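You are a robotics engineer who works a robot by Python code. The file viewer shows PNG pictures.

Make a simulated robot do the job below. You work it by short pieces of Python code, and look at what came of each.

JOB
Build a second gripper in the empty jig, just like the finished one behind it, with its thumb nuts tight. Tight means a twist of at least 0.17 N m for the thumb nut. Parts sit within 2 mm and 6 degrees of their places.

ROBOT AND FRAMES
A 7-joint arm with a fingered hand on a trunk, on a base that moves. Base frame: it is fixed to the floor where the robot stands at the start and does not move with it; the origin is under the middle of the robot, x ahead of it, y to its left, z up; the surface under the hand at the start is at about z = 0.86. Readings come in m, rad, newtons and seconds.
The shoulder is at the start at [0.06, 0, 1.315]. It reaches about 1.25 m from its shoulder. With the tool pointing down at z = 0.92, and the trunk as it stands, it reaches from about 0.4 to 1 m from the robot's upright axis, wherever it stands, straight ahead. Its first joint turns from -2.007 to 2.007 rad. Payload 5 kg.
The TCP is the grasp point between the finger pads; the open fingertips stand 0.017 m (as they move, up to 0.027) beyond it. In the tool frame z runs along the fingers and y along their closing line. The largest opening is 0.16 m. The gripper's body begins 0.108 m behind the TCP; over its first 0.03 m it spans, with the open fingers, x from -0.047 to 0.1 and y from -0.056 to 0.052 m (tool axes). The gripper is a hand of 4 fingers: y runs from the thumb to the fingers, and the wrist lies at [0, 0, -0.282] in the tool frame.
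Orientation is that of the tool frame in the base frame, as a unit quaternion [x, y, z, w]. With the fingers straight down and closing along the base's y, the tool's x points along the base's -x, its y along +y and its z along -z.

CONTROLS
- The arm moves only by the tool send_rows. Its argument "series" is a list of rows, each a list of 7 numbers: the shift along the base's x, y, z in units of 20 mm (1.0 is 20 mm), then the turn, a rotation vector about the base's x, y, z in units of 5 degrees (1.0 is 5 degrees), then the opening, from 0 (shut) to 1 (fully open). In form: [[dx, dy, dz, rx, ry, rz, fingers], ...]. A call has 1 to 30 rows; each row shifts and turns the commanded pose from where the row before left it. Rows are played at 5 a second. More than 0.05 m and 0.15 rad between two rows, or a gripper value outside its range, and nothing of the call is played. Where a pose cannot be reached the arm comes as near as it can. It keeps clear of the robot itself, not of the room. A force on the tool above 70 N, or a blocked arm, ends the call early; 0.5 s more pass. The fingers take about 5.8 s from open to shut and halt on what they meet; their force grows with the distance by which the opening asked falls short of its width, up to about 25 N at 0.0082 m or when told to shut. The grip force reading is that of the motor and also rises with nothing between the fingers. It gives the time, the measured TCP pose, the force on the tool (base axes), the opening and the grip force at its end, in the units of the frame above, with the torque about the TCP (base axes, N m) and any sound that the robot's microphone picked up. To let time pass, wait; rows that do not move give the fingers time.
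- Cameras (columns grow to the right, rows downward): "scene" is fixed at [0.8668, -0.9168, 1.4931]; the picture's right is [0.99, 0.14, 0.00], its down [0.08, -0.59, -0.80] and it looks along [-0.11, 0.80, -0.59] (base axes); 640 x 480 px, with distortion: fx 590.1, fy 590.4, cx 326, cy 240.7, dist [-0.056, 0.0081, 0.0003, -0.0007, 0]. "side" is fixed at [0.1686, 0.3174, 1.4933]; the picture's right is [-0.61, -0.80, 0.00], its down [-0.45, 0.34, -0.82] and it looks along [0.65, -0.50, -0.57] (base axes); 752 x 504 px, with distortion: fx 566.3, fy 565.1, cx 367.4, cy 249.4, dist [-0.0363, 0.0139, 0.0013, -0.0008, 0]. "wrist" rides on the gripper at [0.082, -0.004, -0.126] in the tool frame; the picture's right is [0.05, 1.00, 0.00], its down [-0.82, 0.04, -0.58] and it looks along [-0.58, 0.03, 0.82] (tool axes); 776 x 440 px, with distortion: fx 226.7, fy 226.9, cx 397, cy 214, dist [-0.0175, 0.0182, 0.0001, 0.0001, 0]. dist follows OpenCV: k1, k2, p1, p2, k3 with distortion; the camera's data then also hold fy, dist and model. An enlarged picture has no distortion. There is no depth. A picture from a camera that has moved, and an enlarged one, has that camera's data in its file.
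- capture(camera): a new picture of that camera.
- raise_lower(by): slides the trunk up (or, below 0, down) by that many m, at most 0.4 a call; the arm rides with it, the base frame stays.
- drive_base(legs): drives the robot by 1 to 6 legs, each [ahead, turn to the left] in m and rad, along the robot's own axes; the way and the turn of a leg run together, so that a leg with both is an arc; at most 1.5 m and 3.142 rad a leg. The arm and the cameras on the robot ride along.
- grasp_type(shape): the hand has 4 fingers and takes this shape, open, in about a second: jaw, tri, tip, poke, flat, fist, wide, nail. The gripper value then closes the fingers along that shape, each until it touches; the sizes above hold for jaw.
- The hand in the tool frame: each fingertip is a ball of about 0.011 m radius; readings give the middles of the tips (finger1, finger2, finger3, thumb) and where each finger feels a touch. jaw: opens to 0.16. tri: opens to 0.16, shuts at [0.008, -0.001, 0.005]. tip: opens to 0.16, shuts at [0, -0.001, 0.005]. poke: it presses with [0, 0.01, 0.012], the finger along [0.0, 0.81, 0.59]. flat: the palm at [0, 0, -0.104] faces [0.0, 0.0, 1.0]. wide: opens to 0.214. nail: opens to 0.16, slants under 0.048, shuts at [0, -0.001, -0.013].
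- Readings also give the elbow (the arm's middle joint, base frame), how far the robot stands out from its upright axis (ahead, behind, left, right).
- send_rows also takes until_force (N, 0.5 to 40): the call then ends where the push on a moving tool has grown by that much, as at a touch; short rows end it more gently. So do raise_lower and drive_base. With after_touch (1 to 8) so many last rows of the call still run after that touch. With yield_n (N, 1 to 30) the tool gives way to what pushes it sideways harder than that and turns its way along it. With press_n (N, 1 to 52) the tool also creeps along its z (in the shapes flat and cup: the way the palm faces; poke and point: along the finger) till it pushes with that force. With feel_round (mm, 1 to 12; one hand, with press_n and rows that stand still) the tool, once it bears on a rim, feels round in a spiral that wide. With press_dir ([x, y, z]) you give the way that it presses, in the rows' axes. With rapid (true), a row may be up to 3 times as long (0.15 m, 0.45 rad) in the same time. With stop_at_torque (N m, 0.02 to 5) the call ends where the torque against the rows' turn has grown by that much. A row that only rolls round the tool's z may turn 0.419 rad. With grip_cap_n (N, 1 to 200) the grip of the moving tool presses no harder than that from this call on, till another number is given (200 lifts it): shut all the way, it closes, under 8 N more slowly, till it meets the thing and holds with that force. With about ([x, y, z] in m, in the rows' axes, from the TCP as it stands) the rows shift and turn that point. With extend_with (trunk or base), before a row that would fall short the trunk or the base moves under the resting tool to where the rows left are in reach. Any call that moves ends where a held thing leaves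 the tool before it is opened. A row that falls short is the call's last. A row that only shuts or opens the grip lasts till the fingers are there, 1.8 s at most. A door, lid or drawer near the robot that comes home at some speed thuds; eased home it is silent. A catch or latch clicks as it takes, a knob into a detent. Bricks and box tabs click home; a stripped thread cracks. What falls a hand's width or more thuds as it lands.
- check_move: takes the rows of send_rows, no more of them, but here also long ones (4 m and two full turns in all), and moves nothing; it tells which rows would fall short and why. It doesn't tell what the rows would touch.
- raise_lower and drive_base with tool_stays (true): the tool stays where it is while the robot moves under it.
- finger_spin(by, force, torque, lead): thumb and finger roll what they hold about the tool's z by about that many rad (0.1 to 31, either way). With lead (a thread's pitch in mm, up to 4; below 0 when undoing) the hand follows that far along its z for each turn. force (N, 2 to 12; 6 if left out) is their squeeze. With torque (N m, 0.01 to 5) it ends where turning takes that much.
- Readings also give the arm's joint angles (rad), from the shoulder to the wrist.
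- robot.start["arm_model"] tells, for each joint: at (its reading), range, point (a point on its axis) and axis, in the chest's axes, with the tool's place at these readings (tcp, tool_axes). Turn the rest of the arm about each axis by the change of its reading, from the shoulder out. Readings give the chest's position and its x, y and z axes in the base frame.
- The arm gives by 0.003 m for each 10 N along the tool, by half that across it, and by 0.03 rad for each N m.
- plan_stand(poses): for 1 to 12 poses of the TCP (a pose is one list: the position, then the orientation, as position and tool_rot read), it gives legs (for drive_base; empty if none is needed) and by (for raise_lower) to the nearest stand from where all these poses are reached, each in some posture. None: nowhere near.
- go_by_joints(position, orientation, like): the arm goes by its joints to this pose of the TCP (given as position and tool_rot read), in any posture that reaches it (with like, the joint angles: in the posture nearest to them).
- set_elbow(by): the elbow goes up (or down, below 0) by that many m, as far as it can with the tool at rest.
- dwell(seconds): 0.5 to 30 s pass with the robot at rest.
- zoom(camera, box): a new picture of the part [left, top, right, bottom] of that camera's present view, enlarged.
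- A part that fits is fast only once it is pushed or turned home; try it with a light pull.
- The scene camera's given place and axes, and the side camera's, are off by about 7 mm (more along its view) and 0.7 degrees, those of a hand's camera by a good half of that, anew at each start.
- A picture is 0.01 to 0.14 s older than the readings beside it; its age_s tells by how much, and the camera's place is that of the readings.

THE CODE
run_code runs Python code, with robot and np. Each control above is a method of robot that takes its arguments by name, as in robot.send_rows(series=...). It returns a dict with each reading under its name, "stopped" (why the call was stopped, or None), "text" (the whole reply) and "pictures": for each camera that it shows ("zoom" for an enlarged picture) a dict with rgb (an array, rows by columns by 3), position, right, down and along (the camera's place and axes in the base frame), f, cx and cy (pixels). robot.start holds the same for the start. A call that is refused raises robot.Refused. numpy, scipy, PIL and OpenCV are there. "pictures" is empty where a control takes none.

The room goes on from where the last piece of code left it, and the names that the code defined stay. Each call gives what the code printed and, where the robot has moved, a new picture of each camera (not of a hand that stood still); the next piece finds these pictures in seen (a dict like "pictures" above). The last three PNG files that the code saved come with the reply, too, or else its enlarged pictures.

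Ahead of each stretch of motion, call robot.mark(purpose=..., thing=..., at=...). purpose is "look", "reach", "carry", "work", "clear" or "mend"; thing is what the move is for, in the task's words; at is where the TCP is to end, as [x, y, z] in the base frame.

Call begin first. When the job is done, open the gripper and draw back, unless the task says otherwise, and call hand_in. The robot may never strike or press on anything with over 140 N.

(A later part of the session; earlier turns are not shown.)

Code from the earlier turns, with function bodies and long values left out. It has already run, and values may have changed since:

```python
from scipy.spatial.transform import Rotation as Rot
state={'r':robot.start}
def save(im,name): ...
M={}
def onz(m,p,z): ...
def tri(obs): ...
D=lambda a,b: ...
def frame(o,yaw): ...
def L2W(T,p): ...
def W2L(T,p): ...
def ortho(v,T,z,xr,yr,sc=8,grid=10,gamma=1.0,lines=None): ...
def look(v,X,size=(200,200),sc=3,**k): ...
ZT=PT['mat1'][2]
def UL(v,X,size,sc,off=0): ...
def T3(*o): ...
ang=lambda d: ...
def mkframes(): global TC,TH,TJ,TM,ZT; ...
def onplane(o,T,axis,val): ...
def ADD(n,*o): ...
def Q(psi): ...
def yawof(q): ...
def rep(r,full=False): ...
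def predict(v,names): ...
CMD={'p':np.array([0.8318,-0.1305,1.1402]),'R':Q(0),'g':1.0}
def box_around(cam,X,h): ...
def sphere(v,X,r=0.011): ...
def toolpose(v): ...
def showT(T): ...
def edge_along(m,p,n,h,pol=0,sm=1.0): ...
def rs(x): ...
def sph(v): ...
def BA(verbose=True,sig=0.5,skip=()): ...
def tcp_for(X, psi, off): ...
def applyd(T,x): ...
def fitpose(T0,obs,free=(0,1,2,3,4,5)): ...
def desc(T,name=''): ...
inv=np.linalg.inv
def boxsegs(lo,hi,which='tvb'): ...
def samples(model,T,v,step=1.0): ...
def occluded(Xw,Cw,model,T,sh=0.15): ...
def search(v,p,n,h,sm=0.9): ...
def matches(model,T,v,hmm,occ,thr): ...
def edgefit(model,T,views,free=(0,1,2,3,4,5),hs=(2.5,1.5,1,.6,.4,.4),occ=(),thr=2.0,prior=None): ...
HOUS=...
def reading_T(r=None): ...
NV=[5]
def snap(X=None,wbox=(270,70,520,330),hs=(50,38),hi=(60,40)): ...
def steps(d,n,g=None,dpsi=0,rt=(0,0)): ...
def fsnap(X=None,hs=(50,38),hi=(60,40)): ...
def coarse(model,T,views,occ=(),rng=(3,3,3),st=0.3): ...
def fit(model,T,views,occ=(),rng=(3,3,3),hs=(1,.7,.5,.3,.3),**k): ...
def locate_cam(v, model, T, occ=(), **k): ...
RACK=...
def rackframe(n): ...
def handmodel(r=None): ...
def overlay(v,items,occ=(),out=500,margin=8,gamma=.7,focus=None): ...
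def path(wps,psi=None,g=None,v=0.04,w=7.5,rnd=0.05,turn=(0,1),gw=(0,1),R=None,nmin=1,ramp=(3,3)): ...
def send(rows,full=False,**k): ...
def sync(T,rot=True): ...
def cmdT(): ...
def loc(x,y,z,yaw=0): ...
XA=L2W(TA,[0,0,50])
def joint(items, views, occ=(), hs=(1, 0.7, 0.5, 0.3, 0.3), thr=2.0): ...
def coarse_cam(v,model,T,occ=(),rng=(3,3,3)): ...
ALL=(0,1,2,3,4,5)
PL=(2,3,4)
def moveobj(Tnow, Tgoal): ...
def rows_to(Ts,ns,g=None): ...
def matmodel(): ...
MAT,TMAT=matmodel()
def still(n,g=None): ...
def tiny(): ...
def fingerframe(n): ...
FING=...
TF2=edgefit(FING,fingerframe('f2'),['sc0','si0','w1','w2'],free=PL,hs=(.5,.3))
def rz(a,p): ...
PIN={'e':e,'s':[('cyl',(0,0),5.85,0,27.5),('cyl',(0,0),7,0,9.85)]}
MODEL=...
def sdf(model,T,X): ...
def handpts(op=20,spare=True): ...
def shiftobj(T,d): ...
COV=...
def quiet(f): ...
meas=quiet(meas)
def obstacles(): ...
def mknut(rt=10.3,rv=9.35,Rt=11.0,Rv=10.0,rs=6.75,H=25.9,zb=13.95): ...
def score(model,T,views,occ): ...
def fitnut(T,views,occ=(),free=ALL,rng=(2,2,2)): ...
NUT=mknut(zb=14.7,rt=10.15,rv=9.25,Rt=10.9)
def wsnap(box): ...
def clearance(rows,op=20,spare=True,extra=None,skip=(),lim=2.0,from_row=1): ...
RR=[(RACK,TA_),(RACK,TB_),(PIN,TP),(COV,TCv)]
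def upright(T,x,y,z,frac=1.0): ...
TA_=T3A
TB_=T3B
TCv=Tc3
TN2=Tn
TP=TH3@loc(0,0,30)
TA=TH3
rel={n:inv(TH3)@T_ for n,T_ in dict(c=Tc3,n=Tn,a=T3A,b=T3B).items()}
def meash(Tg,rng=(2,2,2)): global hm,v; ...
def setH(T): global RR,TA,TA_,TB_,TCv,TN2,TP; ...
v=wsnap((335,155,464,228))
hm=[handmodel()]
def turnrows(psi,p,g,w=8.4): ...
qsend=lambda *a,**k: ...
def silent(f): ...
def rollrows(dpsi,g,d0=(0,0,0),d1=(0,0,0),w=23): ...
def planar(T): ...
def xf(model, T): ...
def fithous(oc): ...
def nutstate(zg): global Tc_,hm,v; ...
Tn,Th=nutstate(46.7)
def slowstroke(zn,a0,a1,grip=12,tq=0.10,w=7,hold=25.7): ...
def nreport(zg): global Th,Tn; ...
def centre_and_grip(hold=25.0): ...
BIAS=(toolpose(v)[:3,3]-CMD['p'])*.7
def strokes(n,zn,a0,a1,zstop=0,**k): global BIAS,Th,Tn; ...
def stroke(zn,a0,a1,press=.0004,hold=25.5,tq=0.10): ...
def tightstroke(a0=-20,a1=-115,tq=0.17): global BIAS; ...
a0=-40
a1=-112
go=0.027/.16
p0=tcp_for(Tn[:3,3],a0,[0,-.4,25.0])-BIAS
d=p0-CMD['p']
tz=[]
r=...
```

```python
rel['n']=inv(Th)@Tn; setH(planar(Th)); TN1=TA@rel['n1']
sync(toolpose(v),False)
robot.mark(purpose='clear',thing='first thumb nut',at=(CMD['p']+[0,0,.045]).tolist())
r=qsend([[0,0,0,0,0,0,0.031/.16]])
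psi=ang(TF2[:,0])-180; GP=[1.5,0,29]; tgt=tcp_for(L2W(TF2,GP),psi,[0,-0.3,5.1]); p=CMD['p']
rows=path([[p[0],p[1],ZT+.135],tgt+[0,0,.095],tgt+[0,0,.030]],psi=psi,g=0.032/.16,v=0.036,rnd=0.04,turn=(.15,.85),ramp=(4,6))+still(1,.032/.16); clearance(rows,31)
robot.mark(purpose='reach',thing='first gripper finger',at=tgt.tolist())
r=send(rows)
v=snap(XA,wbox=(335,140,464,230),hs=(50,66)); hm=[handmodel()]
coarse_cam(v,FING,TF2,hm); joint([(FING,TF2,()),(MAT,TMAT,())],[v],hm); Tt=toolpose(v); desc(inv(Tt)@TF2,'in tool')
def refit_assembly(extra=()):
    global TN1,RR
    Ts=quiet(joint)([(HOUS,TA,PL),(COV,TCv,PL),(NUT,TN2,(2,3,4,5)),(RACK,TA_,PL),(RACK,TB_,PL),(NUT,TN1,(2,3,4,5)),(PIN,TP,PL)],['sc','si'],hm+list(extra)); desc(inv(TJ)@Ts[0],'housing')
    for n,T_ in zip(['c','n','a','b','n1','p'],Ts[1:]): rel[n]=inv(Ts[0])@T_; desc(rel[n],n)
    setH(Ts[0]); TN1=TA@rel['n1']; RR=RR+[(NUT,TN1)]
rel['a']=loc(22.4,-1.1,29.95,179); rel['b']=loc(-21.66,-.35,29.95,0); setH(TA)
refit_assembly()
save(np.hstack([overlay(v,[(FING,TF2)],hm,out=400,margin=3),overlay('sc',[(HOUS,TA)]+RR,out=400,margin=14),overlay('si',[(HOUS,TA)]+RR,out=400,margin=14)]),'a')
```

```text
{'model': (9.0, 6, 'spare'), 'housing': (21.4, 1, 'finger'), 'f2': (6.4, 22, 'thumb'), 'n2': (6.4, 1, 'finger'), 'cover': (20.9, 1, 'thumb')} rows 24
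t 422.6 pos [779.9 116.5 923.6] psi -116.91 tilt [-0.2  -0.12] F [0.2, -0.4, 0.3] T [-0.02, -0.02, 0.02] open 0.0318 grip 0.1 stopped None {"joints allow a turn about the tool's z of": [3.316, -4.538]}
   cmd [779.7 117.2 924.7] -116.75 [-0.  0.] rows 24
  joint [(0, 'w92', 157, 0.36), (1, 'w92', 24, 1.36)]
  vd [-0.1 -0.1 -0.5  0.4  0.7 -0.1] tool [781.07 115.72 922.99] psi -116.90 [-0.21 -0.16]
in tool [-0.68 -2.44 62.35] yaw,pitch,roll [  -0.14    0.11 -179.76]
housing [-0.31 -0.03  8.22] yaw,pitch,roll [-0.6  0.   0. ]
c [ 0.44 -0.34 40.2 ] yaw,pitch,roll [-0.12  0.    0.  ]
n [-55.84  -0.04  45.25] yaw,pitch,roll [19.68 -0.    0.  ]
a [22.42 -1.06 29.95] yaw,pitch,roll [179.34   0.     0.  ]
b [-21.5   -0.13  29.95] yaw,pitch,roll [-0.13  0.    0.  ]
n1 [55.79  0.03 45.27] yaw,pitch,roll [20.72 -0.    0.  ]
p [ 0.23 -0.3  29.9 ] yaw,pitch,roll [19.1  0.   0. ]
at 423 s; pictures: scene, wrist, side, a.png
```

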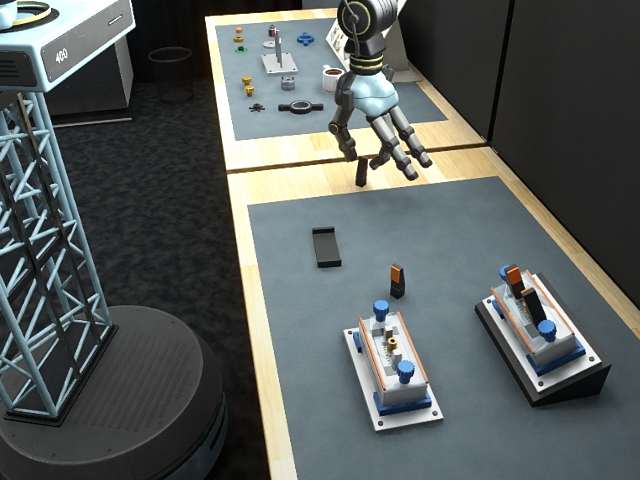

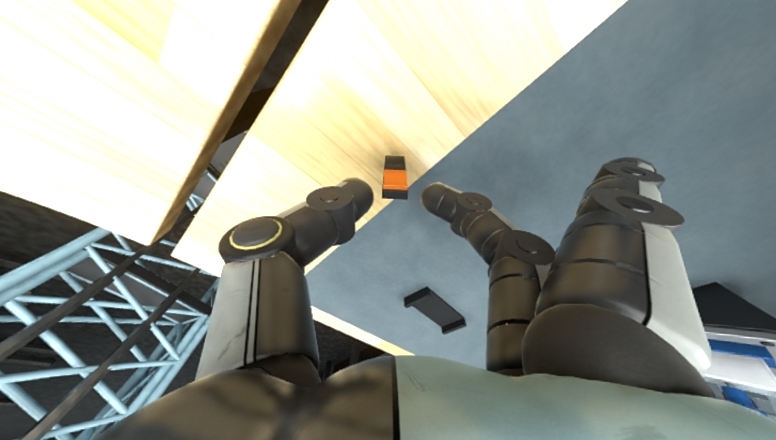

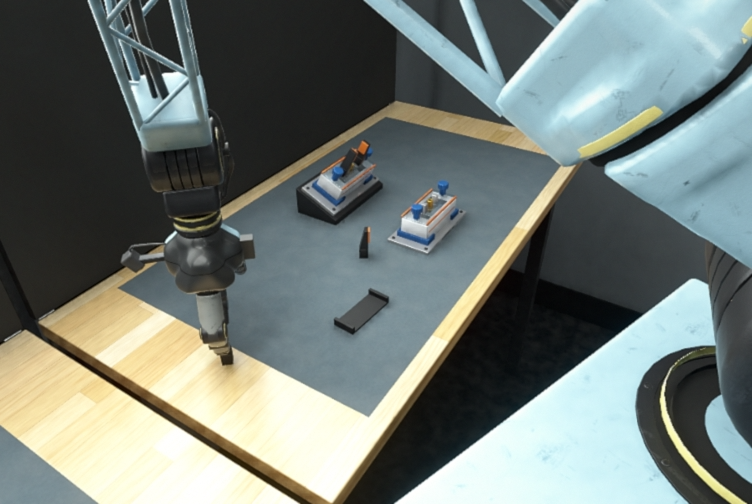

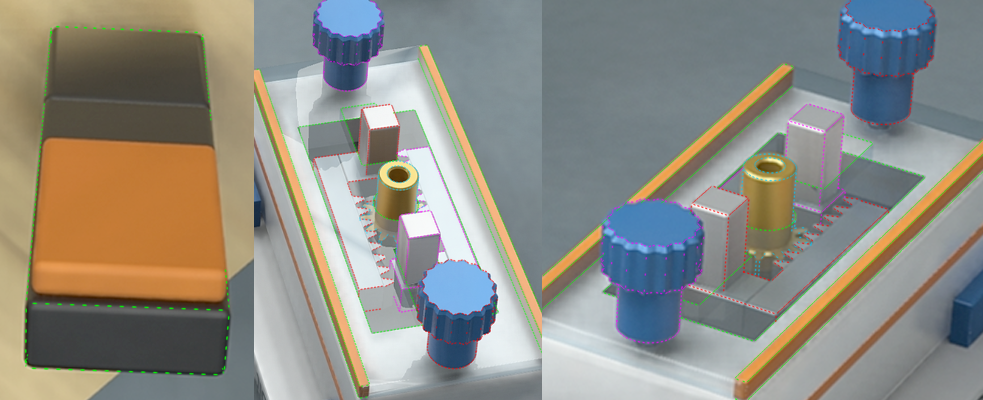

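```python
FING['e']+=boxsegs((-8.1,-8.1,0),(8.1,8.1,19.85),'t')
TMH=TM@loc(0,0,8.0)
Tmc=silent(edgefit)(COV,TMH@loc(0,0,40.2),['sc0','si1'],hs=(1,.5,.3),occ=[({'s':MODEL['s'][4:]},TM)]); TMH=Tmc@loc(0,0,-40.2); desc(inv(TM)@TMH,'model housing')
for x,a in[(30,180),(-30,0)]:
    T_=silent(fit)(FING,TMH@loc(x,0,46,a),['sc0','si1'],[(NUT,TMH@loc(56,0,45.2)),(NUT,TMH@loc(-56,0,45.2)),(FING,TMH@loc(-x,0,46,180-a))],rng=(1.5,1.5,1.5),free=(3,4,5)); desc(inv(TMH)@T_,'model finger')
for x in(55.8,-55.8): desc(inv(TMH)@fitnut(TMH@loc(x,0,45.2),['sc0','si1'],[(FING,TMH@loc(30,0,46,180)),(FING,TMH@loc(-30,0,46,0))],free=(3,4,5),rng=(1,1,1)),'model nut')
sync(Tt)
r=send(path([tgt+[0,0,.014],tgt],psi=psi,g=0.026/0.16,v=0.009,gw=(0.3,1),ramp=(2,3))+still(1,.026/.16))
v=wsnap((335,155,464,260)); hm=[handmodel()]
coarse_cam(v,FING,TF2,hm); joint([(FING,TF2,()),(MAT,TMAT,())],[v],hm); Tt=toolpose(v); e=W2L(Tt,L2W(TF2,GP)); print(e); tiny()
assert abs(e[0])<1.5 and abs(e[1]+.3)<1.3 and 2.5<e[2]<8
r=send([[0,0,0,0,0,0,0]],grip_cap_n=14)
v=snap(wbox=(335,155,464,260)); hm=[handmodel()]; M[v]['vd']=M['w%d'%(NV[0]-2)]['vd']
Tf=fit(FING,TF2,['sc','si',v],hm,rng=(1.5,1.5,.6),hs=(1.5,1,.7,.5,.3)); G=inv(toolpose(v))@Tf; desc(G,'in tool'); desc(Tf)
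save(np.hstack([overlay(u,[(FING,Tf)],hm,out=380,margin=6) for u in['sc','si',v]]),'a')
```

```text
model housing [ 0.18 -0.16  8.29] yaw,pitch,roll [-0.03  0.   -0.09]
model finger [29.97  0.1  46.39] yaw,pitch,roll [180.   0.   0.]
model finger [-29.77   0.04  46.47] yaw,pitch,roll [-0.  0.  0.]
model nut [55.67  0.14 45.37] yaw,pitch,roll [9. 0. 0.]
model nut [-55.91   0.    45.33] yaw,pitch,roll [13.5 -0.   0. ]
t 424.2 pos [778.5 119.6 895.7] psi -116.91 tilt [0.26 0.02] F [0.5, 0.0, -0.2] T [0.05, -0.02, -0.02] open 0.0249 grip 0.1 stopped None {"joints allow a turn about the tool's z of": [3.316, -4.538]}
   cmd [779.7 117.2 894.7] -116.75 [-0. -0.] rows 6
  joint [(0, 'w93', 156, 0.43), (1, 'w93', 18, 0.83)]
  vd [ 0.2  0.1 -0.7  1.2  0.6 -1.3] tool [779.43 117.27 895.86] psi -116.96 [0.28 0.05]
[ 0.0324 -0.0058  6.2277]
t 425.7 pos [778.5 119.5 895.6] psi -116.91 tilt [0.2  0.12] F [-0.1, -0.3, -0.6] T [-0.03, -0.01, 0.01] open 0.0132 grip 14.2 stopped None {'mean force': [-0.1, 0.22, 0.26], 'touch': [None, [0.0, 0.0096, 0.0049], None, [-0.0002, -0.0065, 0.0042]], "joints allow a turn about the tool's z of": [3.316, -4.538]}
   cmd [779.7 117.2 894.7] -116.75 [-0. -0.] rows 1
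  edgefit {'sc': (216, 0.55), 'si': (78, 0.92), 'w94': (147, 0.5)}
in tool [-1.77 -0.4  33.84] yaw,pitch,roll [  -0.91   -0.52 -177.05]
 [778.3  116.06 861.92] yaw,pitch,roll [63.96  0.29  3.14]
at 426 s; pictures: scene, wrist, side, a.png
```

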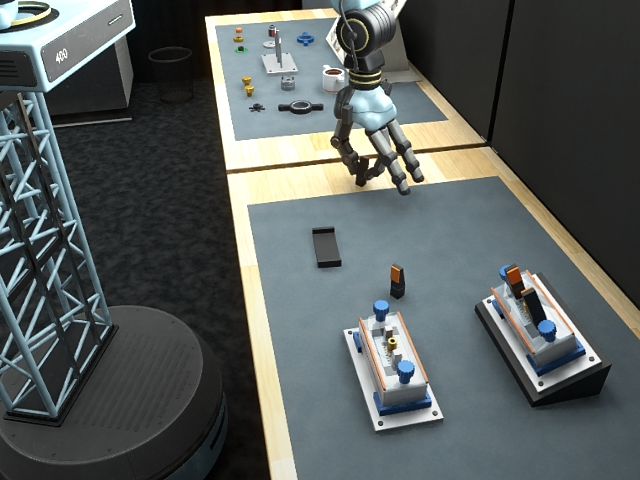

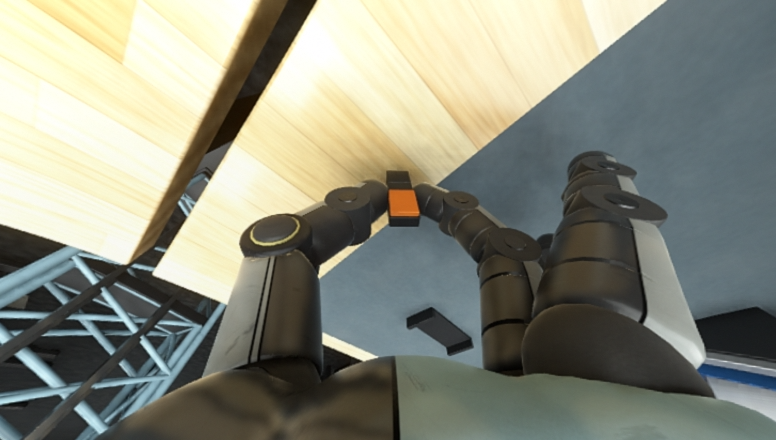

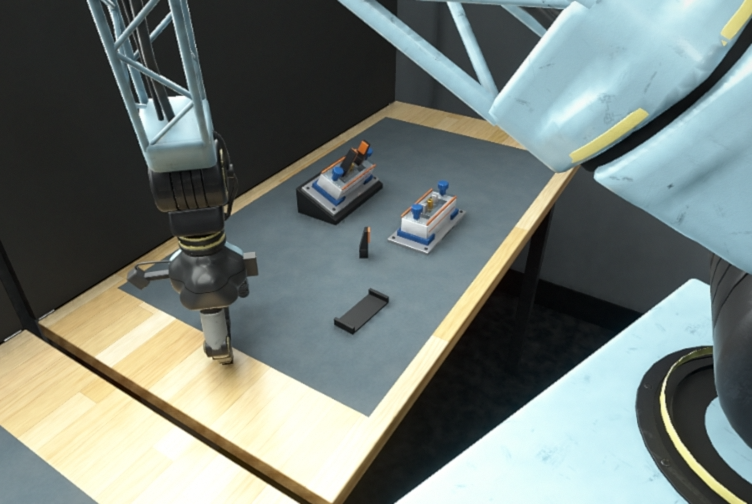

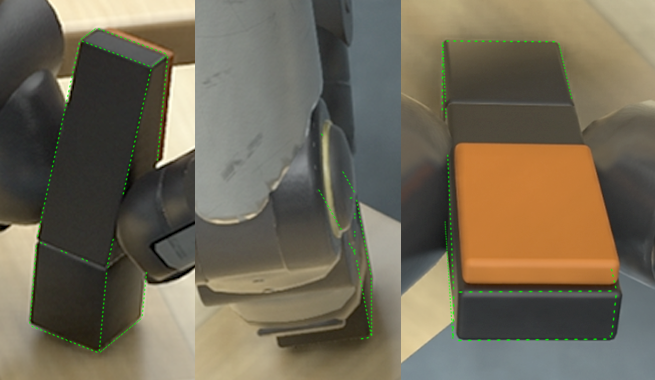

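```python
Tf=fit(FING,Tf,['sc','si'],hm,rng=(1,1,1)); coarse_cam(v,FING,Tf,hm); Tf,=joint([(FING,Tf,ALL)],['sc','si',v],hm); G=inv(toolpose(v))@Tf; desc(G,'in tool'); desc(Tf)
sync(toolpose(v))
PB=TB_@loc(0,0,0); Tt=PB@loc(0,0,35.0)@inv(G); showT(Tt); p=Tt[:3,3]
rows=path([[CMD['p'][0],CMD['p'][1],ZT+.125],[p[0]-.012,p[1]+.004,ZT+.145],p],R=Rot.from_matrix(Tt[:3,:3]),v=0.034,rnd=0.035,turn=(.1,.85),ramp=(5,7))+still(1)
FX=np.array([np.r_[L2W(G,[x,y,0])*1000,0] for x in(-8.3,0,8.3) for y in(-8.3,0,8.3)])
clearance(rows,16,extra=FX,skip=['f2'])
robot.mark(purpose='carry',thing='first gripper finger',at=(p-[0,0,.0185]).tolist())
r=send(rows)
WB=(335,60,464,260)
Tf=meas(FING,cmdT()@G,RR,wbox=WB,rng=(3.5,3.5,3),margin=12); desc(inv(TB_)@Tf,'on post')
```

```text
edgefit {'sc': (219, 0.22), 'si': (88, 0.62)}
  joint [(0, 'sc', 218, 0.52), (0, 'si', 82, 0.52), (0, 'w94', 179, 0.33)]
  vd [ 0.2  0.2 -0.1  1.3  0.9 -0.9] tool [779.43 116.86 895.6 ] psi -116.98 [0.28 0.05]
in tool [-1.5  -0.57 33.4 ] yaw,pitch,roll [  -0.16   -0.59 -176.58]
 [778.21 115.94 862.2 ] yaw,pitch,roll [63.19  0.36  3.59]
tool [ 873.01 -397.58  967.19] psi -70.65 [ 1.7  -3.03]
{'model': (24.7, 23, 'spare'), 'housing': (22.7, 24, 'held'), 'rackB': (5.4, 24, 'held'), 'pin': (10.7, 24, 'held'), 'n2': (15.8, 23, 'held'), 'cover': (19.8, 24, 'held'), 'table': (12.0, 1, 'held')} rows 25
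t 431.2 pos [ 871.6 -396.4  967.3] psi -70.68 tilt [ 1.44 -3.13] F [-0.8, -0.9, 0.8] T [0.01, -0.01, -0.02] open 0.0131 grip 14.3 stopped None {'touch': [None, [0.0002, 0.0104, 0.005], None, [-0.0002, -0.0076, 0.0038]], "joints allow a turn about the tool's z of": [4.538, -2.793]}
   cmd [ 873.  -397.6  967.2] -70.65 [ 1.7  -3.03] rows 25
  vd [-0.5 -1.7  1.9  0.6 -1.2  0.7] tool [ 872.19 -395.41  966.43] psi -70.84 [ 1.35 -3.03]
in housing [-19.27   0.02  64.25] yaw,pitch,roll [-1.16  0.31 -0.02]
in tool [-1.4  -0.61 33.34] yaw,pitch,roll [   0.68   -0.63 -176.72]
on post [ 2.23  0.15 34.3 ] yaw,pitch,roll [-1.03  0.31 -0.02]
at 431 s; pictures: scene, wrist, side, a.png
```

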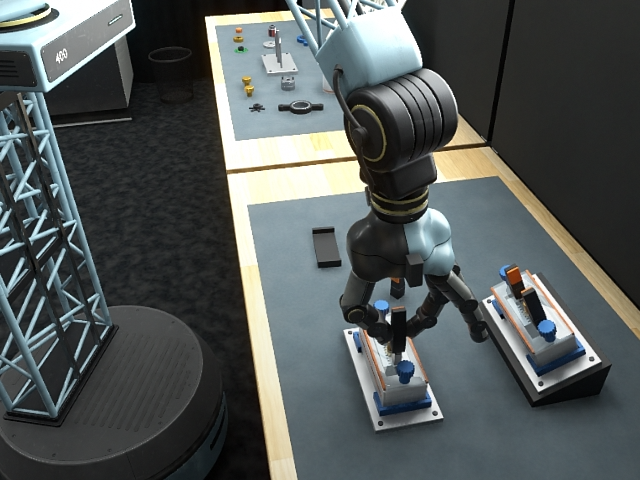

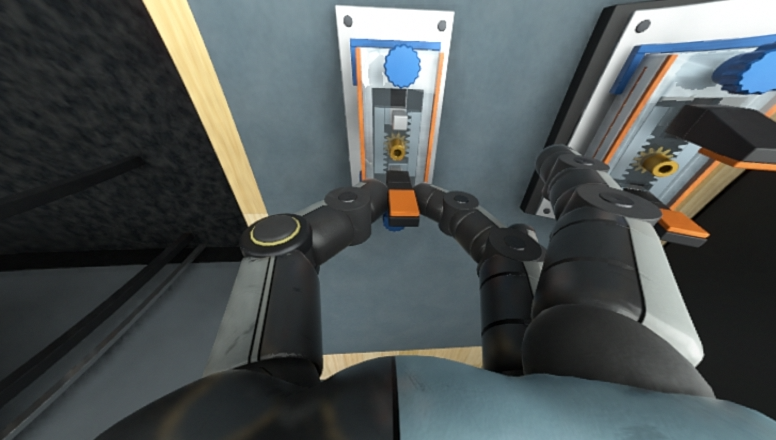

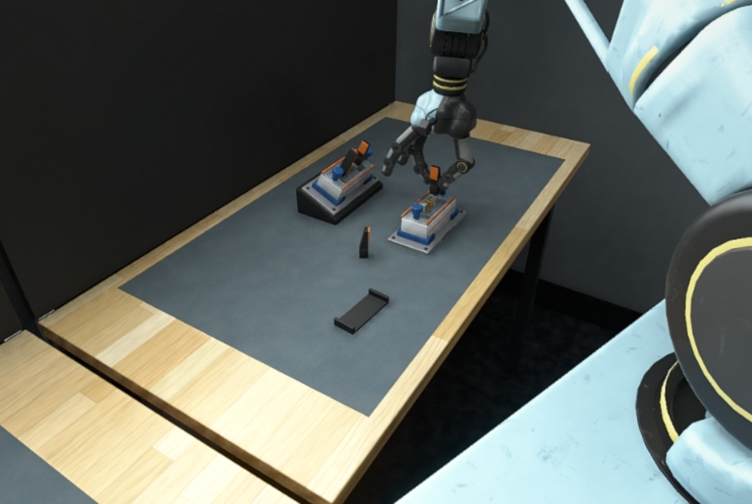

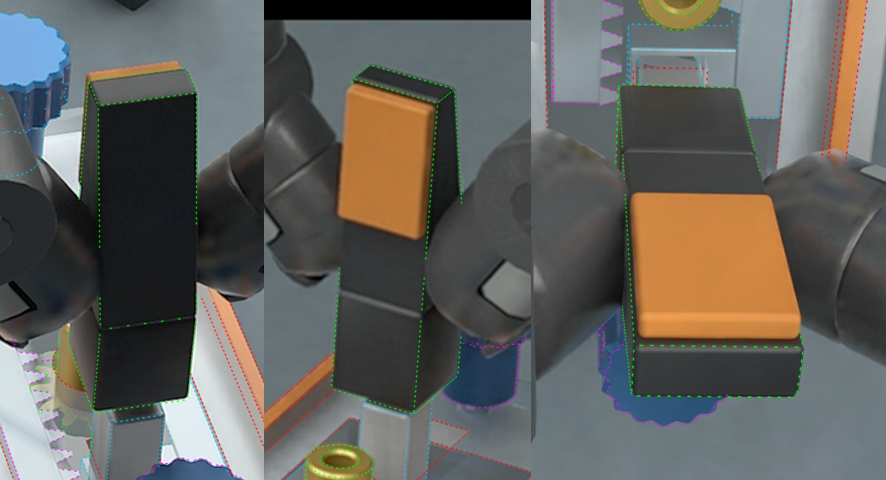

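```python
def seat_finger(TR,yawfix):
    global Tf,r
    sync(toolpose(v)); a=ang((inv(TR)@Tf)[:,0])
    Tg=TR@loc(0,0,31.0,a*(1-yawfix))
    r=send(rows_to([moveobj(Tf,Tg)],[2])+still(2))
    Tf=meas(FING,Tg,RR,wbox=WB,show=False); desc(inv(TR)@Tf,'on post'); tiny()
    e=(inv(TR)@Tf)[:3,3]*1000
    if np.hypot(e[0],e[1])<0.9:
        sync(toolpose(v))
        def sh(d): U=Tf.copy();U[:3,3]+=TR[:3,:3]@np.array(d)/1000;return moveobj(Tf,U)
        r=send(rows_to([sh([-.8*e[0],-.8*e[1],-.2]),sh([-.8*e[0],-.8*e[1],27-e[2]]),sh([-.8*e[0],-.8*e[1],16-e[2]])],[1,4,7]),until_force=3)
        Tf=meas(FING,shiftobj(Tf,[0,0,(r['position'][2]-toolpose(v)[2,3])*1000]),RR,wbox=WB,margin=12,rng=(2,2,3)); desc(inv(TR)@Tf,'on post')
seat_finger(TB_,.6)
```

```text
t 432.0 pos [ 874.  -396.3  964.5] psi -70.19 tilt [ 1.93 -3.04] F [-0.2, -0.4, -0.8] T [0.02, 0.0, 0.0] open 0.0131 grip 14.0 stopped None {'mean force': [0.3, 0.41, -0.57], 'touch': [None, [0.0001, 0.0102, 0.0055], None, [0.0, -0.0072, 0.0037]], "joints allow a turn about the tool's z of": [4.538, -2.618]}
   cmd [ 873.1 -397.6  963.1] -70.22 [ 1.67 -2.89] rows 4
  vd [-0.7 -1.3  0.2  1.2 -1.1 -0.3] tool [ 874.25 -396.45  963.99] psi -70.29 [ 1.84 -2.99]
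in housing [-20.74  -1.67  61.73] yaw,pitch,roll [-1.22 -0.1  -0.06]
in tool [-1.47 -0.6  33.42] yaw,pitch,roll [   1.28   -0.7  -176.64]
on post [ 0.76 -1.54 31.78] yaw,pitch,roll [-1.09 -0.1  -0.06]
at 432 s; pictures: scene, wrist, side
```

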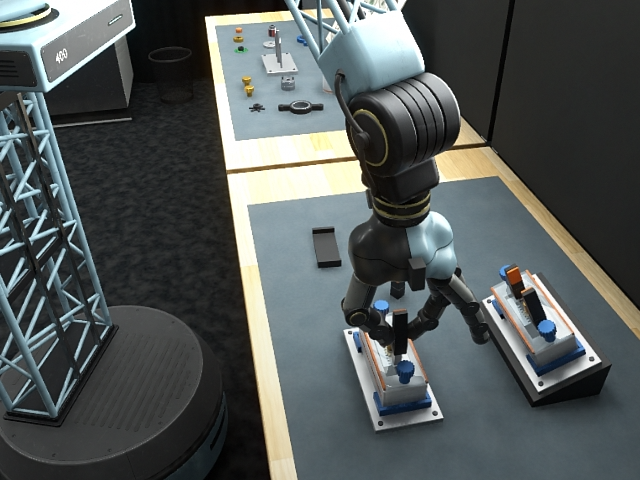

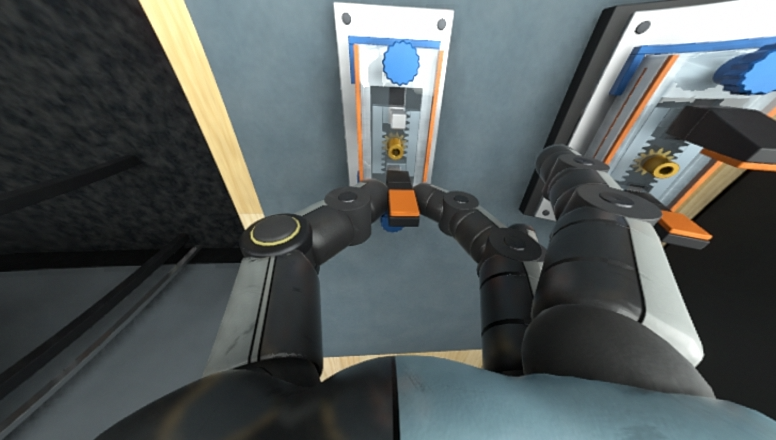

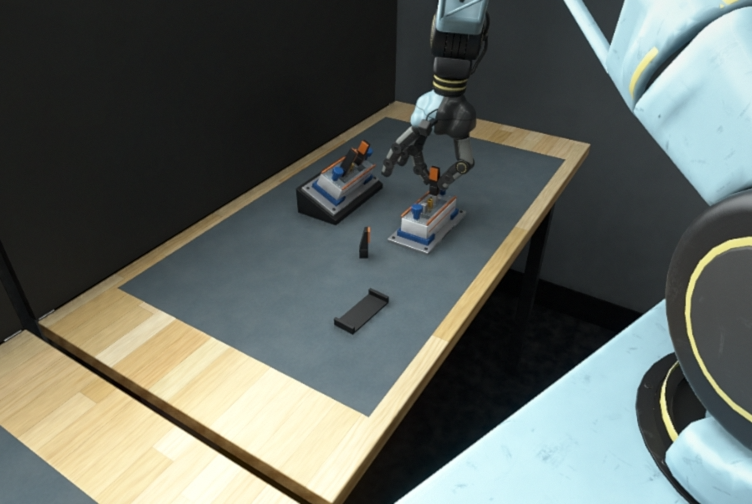

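```python
def seat_finger(TR,gain=.75):
    global Tf,r
    sync(toolpose(v)); e=(inv(TR)@Tf)[:3,3]*1000
    def sh(d): U=Tf.copy();U[:3,3]+=TR[:3,:3]@np.array(d)/1000;return U
    Tg=sh([-gain*e[0],-gain*e[1],31.1-e[2]])
    r=send(rows_to([moveobj(Tf,Tg)],[1])+still(2))
    Tf=meas(FING,Tg,RR,wbox=WB,show=False); desc(inv(TR)@Tf,'on post'); tiny()
    e=(inv(TR)@Tf)[:3,3]*1000
    if np.hypot(e[0],e[1])<0.9:
        sync(toolpose(v))
        r=send(rows_to([moveobj(Tf,sh([-.7*e[0],-.7*e[1],z])) for z in(-.2,27-e[2],16-e[2])],[1,4,7]),until_force=3)
        Tf=meas(FING,shiftobj(Tf,[0,0,(r['position'][2]-toolpose(v)[2,3])*1000]),RR,wbox=WB,margin=12,rng=(2,2,3)); desc(inv(TR)@Tf,'on post')
seat_finger(TB_)
```

```text
t 432.7 pos [ 873.7 -399.7  963.8] psi -70.19 tilt [ 1.93 -3.04] F [0.0, 0.4, -1.2] T [0.0, 0.01, -0.03] open 0.0131 grip 13.5 stopped None {'mean force': [0.27, 0.05, -0.09], 'touch': [None, [0.0002, 0.0093, 0.005], None, [0.0004, -0.0062, 0.0037]], "joints allow a turn about the tool's z of": [4.538, -2.618]}
   cmd [ 873.4 -397.4  963.3] -70.29 [ 1.84 -2.99] rows 3
  vd [-1.5 -1.5  0.9  0.2 -0.2 -0.4] tool [ 873.55 -397.91  963.54] psi -70.30 [ 1.89 -2.98]
in housing [-21.76  -0.52  61.4 ] yaw,pitch,roll [-0.72 -0.17 -0.15]
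in tool [-1.37 -0.59 33.3 ] yaw,pitch,roll [   0.77   -0.65 -176.72]
on post [-0.26 -0.4  31.45] yaw,pitch,roll [-0.59 -0.17 -0.15]
t 435.9 pos [ 872.7 -399.4  949.1] psi -70.19 tilt [ 1.93 -3.04] F [-0.1, 0.2, 1.2] T [-0.01, -0.01, -0.01] open 0.0118 grip 14.3 stopped stopped in row 12: the force on the tool changed by as much as was asked; the commanded pose now lies on the row's line, as far along as the tool got {'touch': [None, [0.0, 0.0089, 0.0058], None, [-0.0005, -0.007, 0.0056]], "joints allow a turn about the tool's z of": [4.538, -2.618], 'heard': 'snap', 'stopped in row 12': "the force on the tool changed by as much as was asked; the commanded pose now lies on the row's line, as far along as the tool got"}
   cmd [ 873.2 -397.8  948.1] -70.3 [ 1.89 -2.98] rows 12
  vd [-1.1  0.8 -0.  -0.6 -1.1 -1. ] tool [ 872.77 -398.82  949.18] psi -70.26 [ 1.91 -3.07]
in housing [-22.65   0.47  46.49] yaw,pitch,roll [-1.55  0.33 -0.82]
in tool [-1.67 -0.64 33.84] yaw,pitch,roll [   1.61   -1.19 -177.3 ]
on post [-1.15  0.6  16.54] yaw,pitch,roll [-1.42  0.33 -0.82]
at 436 s; pictures: scene, wrist, side, a.png
```

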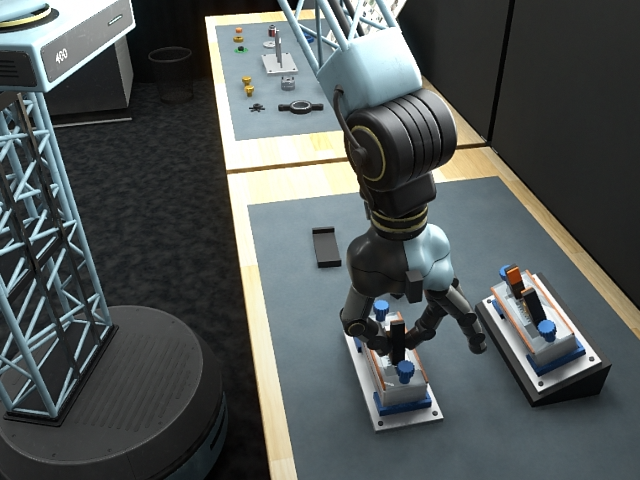

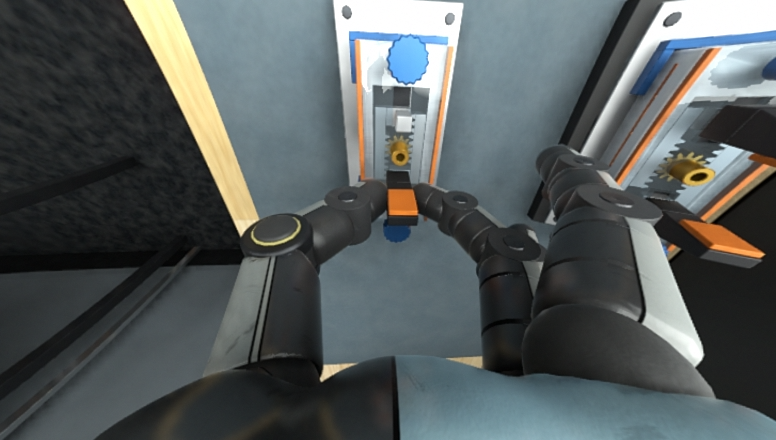

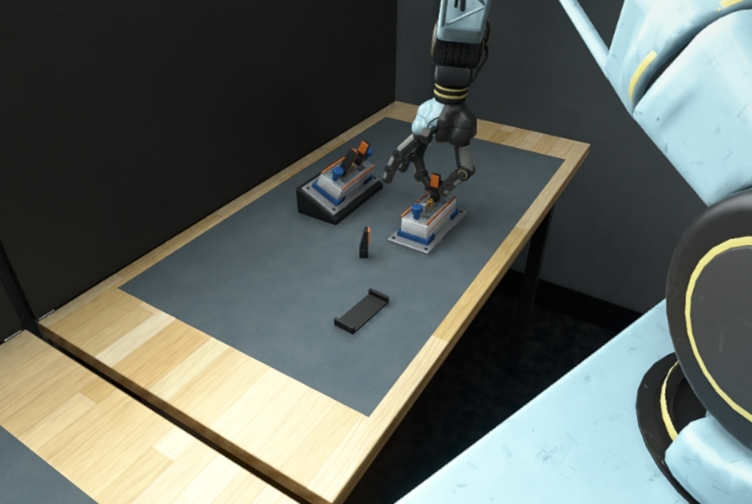

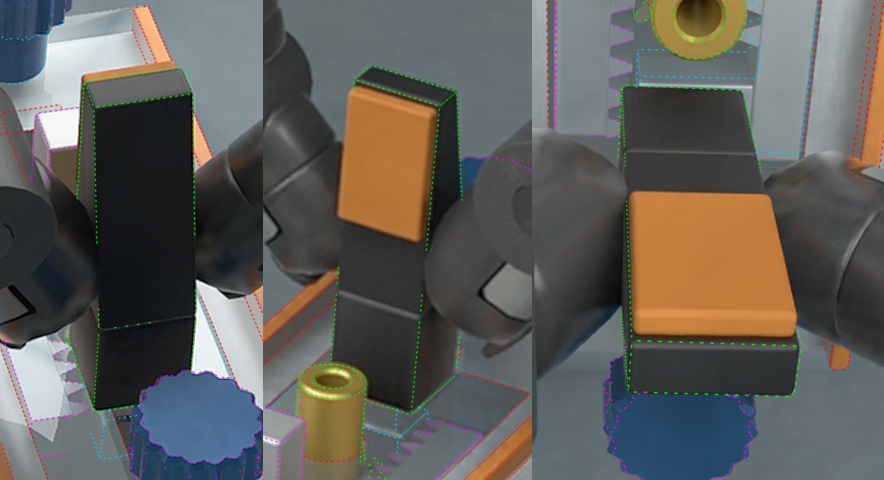

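```python
import inspect
print(CMD)
print(desc(Tf) if True else '')
```

```text
{'p': array([ 0.8727, -0.3994,  0.9491]), 'R': Rotation.from_matrix(array([[-0.3389,  0.9393,  0.0529],
                            [ 0.9407,  0.3376,  0.0336],
                            [ 0.0137,  0.0612, -0.998 ]])), 'g': np.float64(0.0), 'psi': np.float64(-70.30066283684698)}
 [ 874.55 -399.48  915.35] yaw,pitch,roll [108.06   0.33  -0.82]
None
at 436 s; pictures: none, as the robot has not moved
```

```python
v=snap(XA,WB,(70,52),(85,57))
hm=[handmodel()]
print(toolpose(v)); print(state['r']['text'])
for k in rel: desc(rel[k],k)
desc(inv(TA)@Tf,'finger')
refit_assembly(extra=[(FING,Tf)])
desc(inv(TA)@Tf,'finger')
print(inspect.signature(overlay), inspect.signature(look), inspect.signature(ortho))
from PIL import Image
print(M['sc'].keys())
save(M['sc']['rgb'],'a'); save(M['si']['rgb'],'b'); save(M[v]['rgb'],'c')
```

```text
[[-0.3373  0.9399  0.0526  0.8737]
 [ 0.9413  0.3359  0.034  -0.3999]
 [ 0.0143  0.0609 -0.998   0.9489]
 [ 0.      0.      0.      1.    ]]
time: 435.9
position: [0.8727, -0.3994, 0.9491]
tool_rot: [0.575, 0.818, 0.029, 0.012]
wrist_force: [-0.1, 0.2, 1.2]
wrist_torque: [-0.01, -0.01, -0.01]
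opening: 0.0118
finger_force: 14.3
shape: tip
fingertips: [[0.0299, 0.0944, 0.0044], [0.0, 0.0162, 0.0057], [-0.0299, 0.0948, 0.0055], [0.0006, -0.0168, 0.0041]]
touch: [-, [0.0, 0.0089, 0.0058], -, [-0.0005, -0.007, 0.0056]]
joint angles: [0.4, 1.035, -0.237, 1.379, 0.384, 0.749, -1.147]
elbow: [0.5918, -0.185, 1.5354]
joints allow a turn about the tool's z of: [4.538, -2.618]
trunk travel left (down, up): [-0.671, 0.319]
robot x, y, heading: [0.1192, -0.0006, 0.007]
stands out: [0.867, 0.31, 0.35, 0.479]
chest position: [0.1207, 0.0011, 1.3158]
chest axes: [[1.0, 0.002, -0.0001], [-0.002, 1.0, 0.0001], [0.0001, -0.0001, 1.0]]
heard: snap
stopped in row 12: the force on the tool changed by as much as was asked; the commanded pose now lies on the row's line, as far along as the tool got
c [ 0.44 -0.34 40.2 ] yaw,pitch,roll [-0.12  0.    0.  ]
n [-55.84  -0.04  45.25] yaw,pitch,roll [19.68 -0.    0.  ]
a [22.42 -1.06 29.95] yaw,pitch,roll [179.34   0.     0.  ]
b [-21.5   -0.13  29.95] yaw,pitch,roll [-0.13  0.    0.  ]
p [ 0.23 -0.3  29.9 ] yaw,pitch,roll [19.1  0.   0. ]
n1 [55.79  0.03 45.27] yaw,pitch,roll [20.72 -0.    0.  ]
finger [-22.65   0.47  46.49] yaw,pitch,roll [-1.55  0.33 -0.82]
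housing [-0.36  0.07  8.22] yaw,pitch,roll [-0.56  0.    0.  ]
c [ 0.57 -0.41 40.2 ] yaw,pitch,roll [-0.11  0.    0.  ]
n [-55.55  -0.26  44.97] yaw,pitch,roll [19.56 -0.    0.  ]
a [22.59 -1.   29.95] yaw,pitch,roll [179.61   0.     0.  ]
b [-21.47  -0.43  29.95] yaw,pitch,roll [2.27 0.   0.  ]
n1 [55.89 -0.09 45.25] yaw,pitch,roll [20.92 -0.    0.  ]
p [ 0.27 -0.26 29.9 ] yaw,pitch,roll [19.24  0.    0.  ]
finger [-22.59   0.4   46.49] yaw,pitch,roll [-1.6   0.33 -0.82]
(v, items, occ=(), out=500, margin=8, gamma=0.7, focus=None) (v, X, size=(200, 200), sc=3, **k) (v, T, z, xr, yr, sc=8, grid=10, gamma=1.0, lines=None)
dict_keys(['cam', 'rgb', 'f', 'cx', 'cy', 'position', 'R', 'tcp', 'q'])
at 436 s; pictures: none, as the robot has not moved
```

```python
X=L2W(TA,[0,0,55])
save(look('sc',X,size=(800,600),sc=1),'a'); save(look('si',X,size=(900,650),sc=1),'b')
b=[x*6 for x in WB]; save(M[v]['rgb'][b[1]:b[3],b[0]:b[2]],'c')
```

```text
at 436 s; pictures: a.png, b.png, c.png
```

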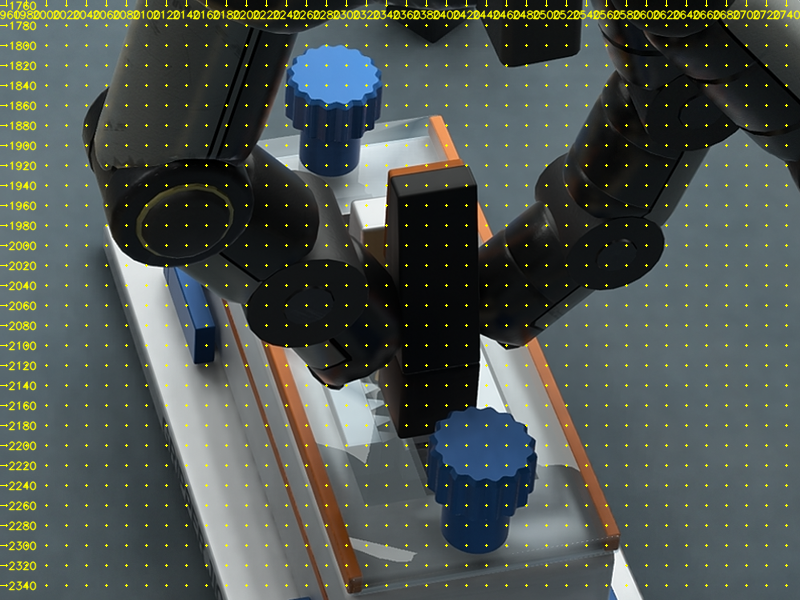

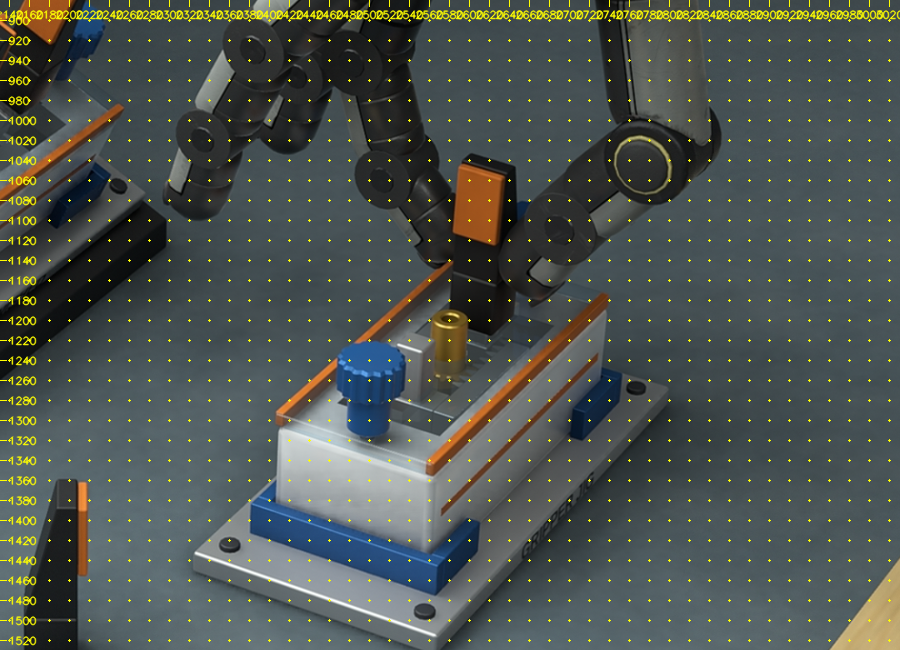

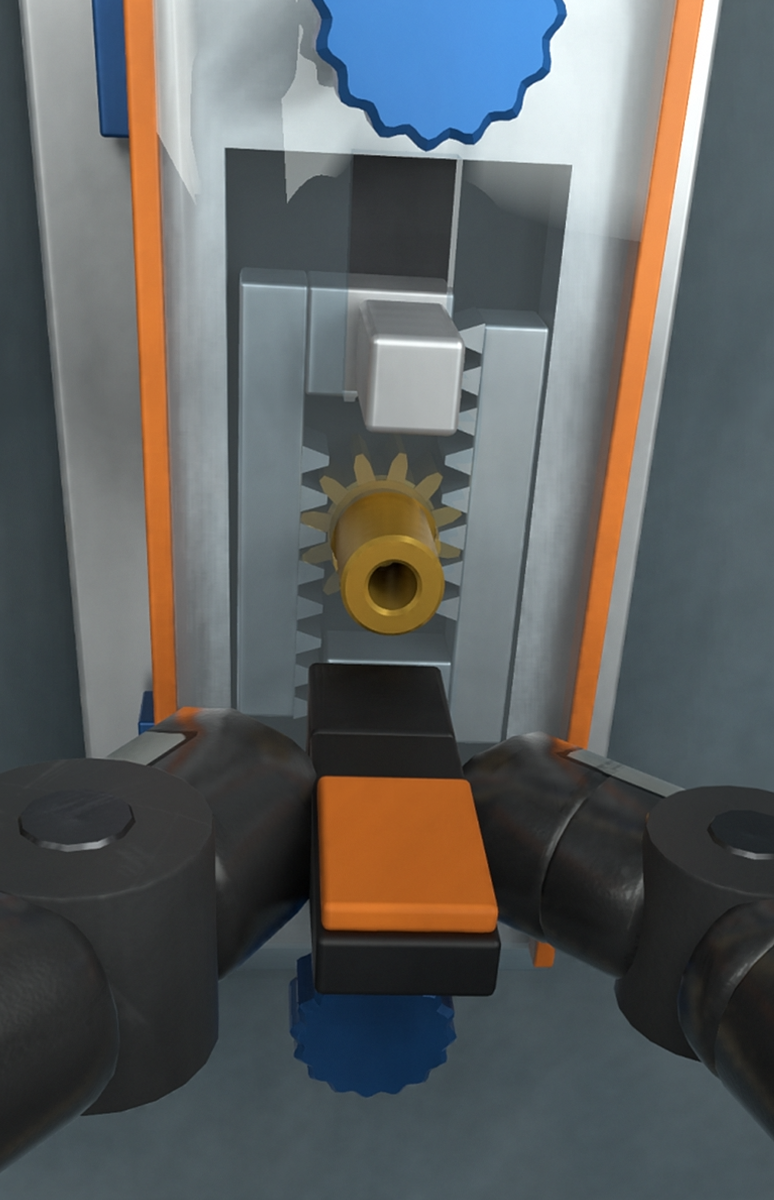

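```python
sync(toolpose(v))
e=(inv(TA)@Tf)[:3,3]*1000
Tg=shiftobj(Tf,[-29.85-e[0],-0.1-e[1],0.1])
robot.mark(purpose='mend',thing='gripper finger and racks (slide back to the opening of the finished gripper)',at=[float(x) for x in moveobj(Tf,Tg)[:3,3]])
r=send(rows_to([moveobj(Tf,Tg)],[8])+still(2),until_force=5)
rel['a']=loc(29.5,-0.5,29.95,180); rel['b']=loc(-29.5,0,29.95,0); rel['p']=loc(0.2,-0.3,29.9,0); setH(TA); RR=RR+[(NUT,TN1)]
Tf=meas(FING,Tg,RR,wbox=WB,rng=(3,2,2))
b=[x*6 for x in WB]; save(M[v]['rgb'][b[1]:b[3],b[0]:b[2]],'c')
```

```text
t 438.1 pos [ 876.8 -405.1  949.5] psi -70.18 tilt [ 1.99 -2.94] F [-2.0, 1.0, 0.4] T [-0.02, 0.03, 0.0] open 0.0112 grip 14.3 stopped None {'mean force': [-1.83, 1.72, -0.39], 'touch': [None, [0.0, 0.0092, 0.0061], None, [-0.0005, -0.0081, 0.005]], "joints allow a turn about the tool's z of": [4.538, -2.618]}
   cmd [ 876.6 -406.5  949. ] -70.29 [ 1.95 -3.01] rows 10
  vd [-0.4  0.1 -0.7  0.5 -1.4 -1.4] tool [ 876.47 -404.88  949.11] psi -70.25 [ 1.96 -2.95]
in housing [-29.1   -0.36  46.48] yaw,pitch,roll [-1.11 -0.1   0.24]
in tool [-1.29 -1.25 33.74] yaw,pitch,roll [   1.16   -0.82 -176.34]
at 438 s; pictures: scene, wrist, side, a.png, c.png
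```

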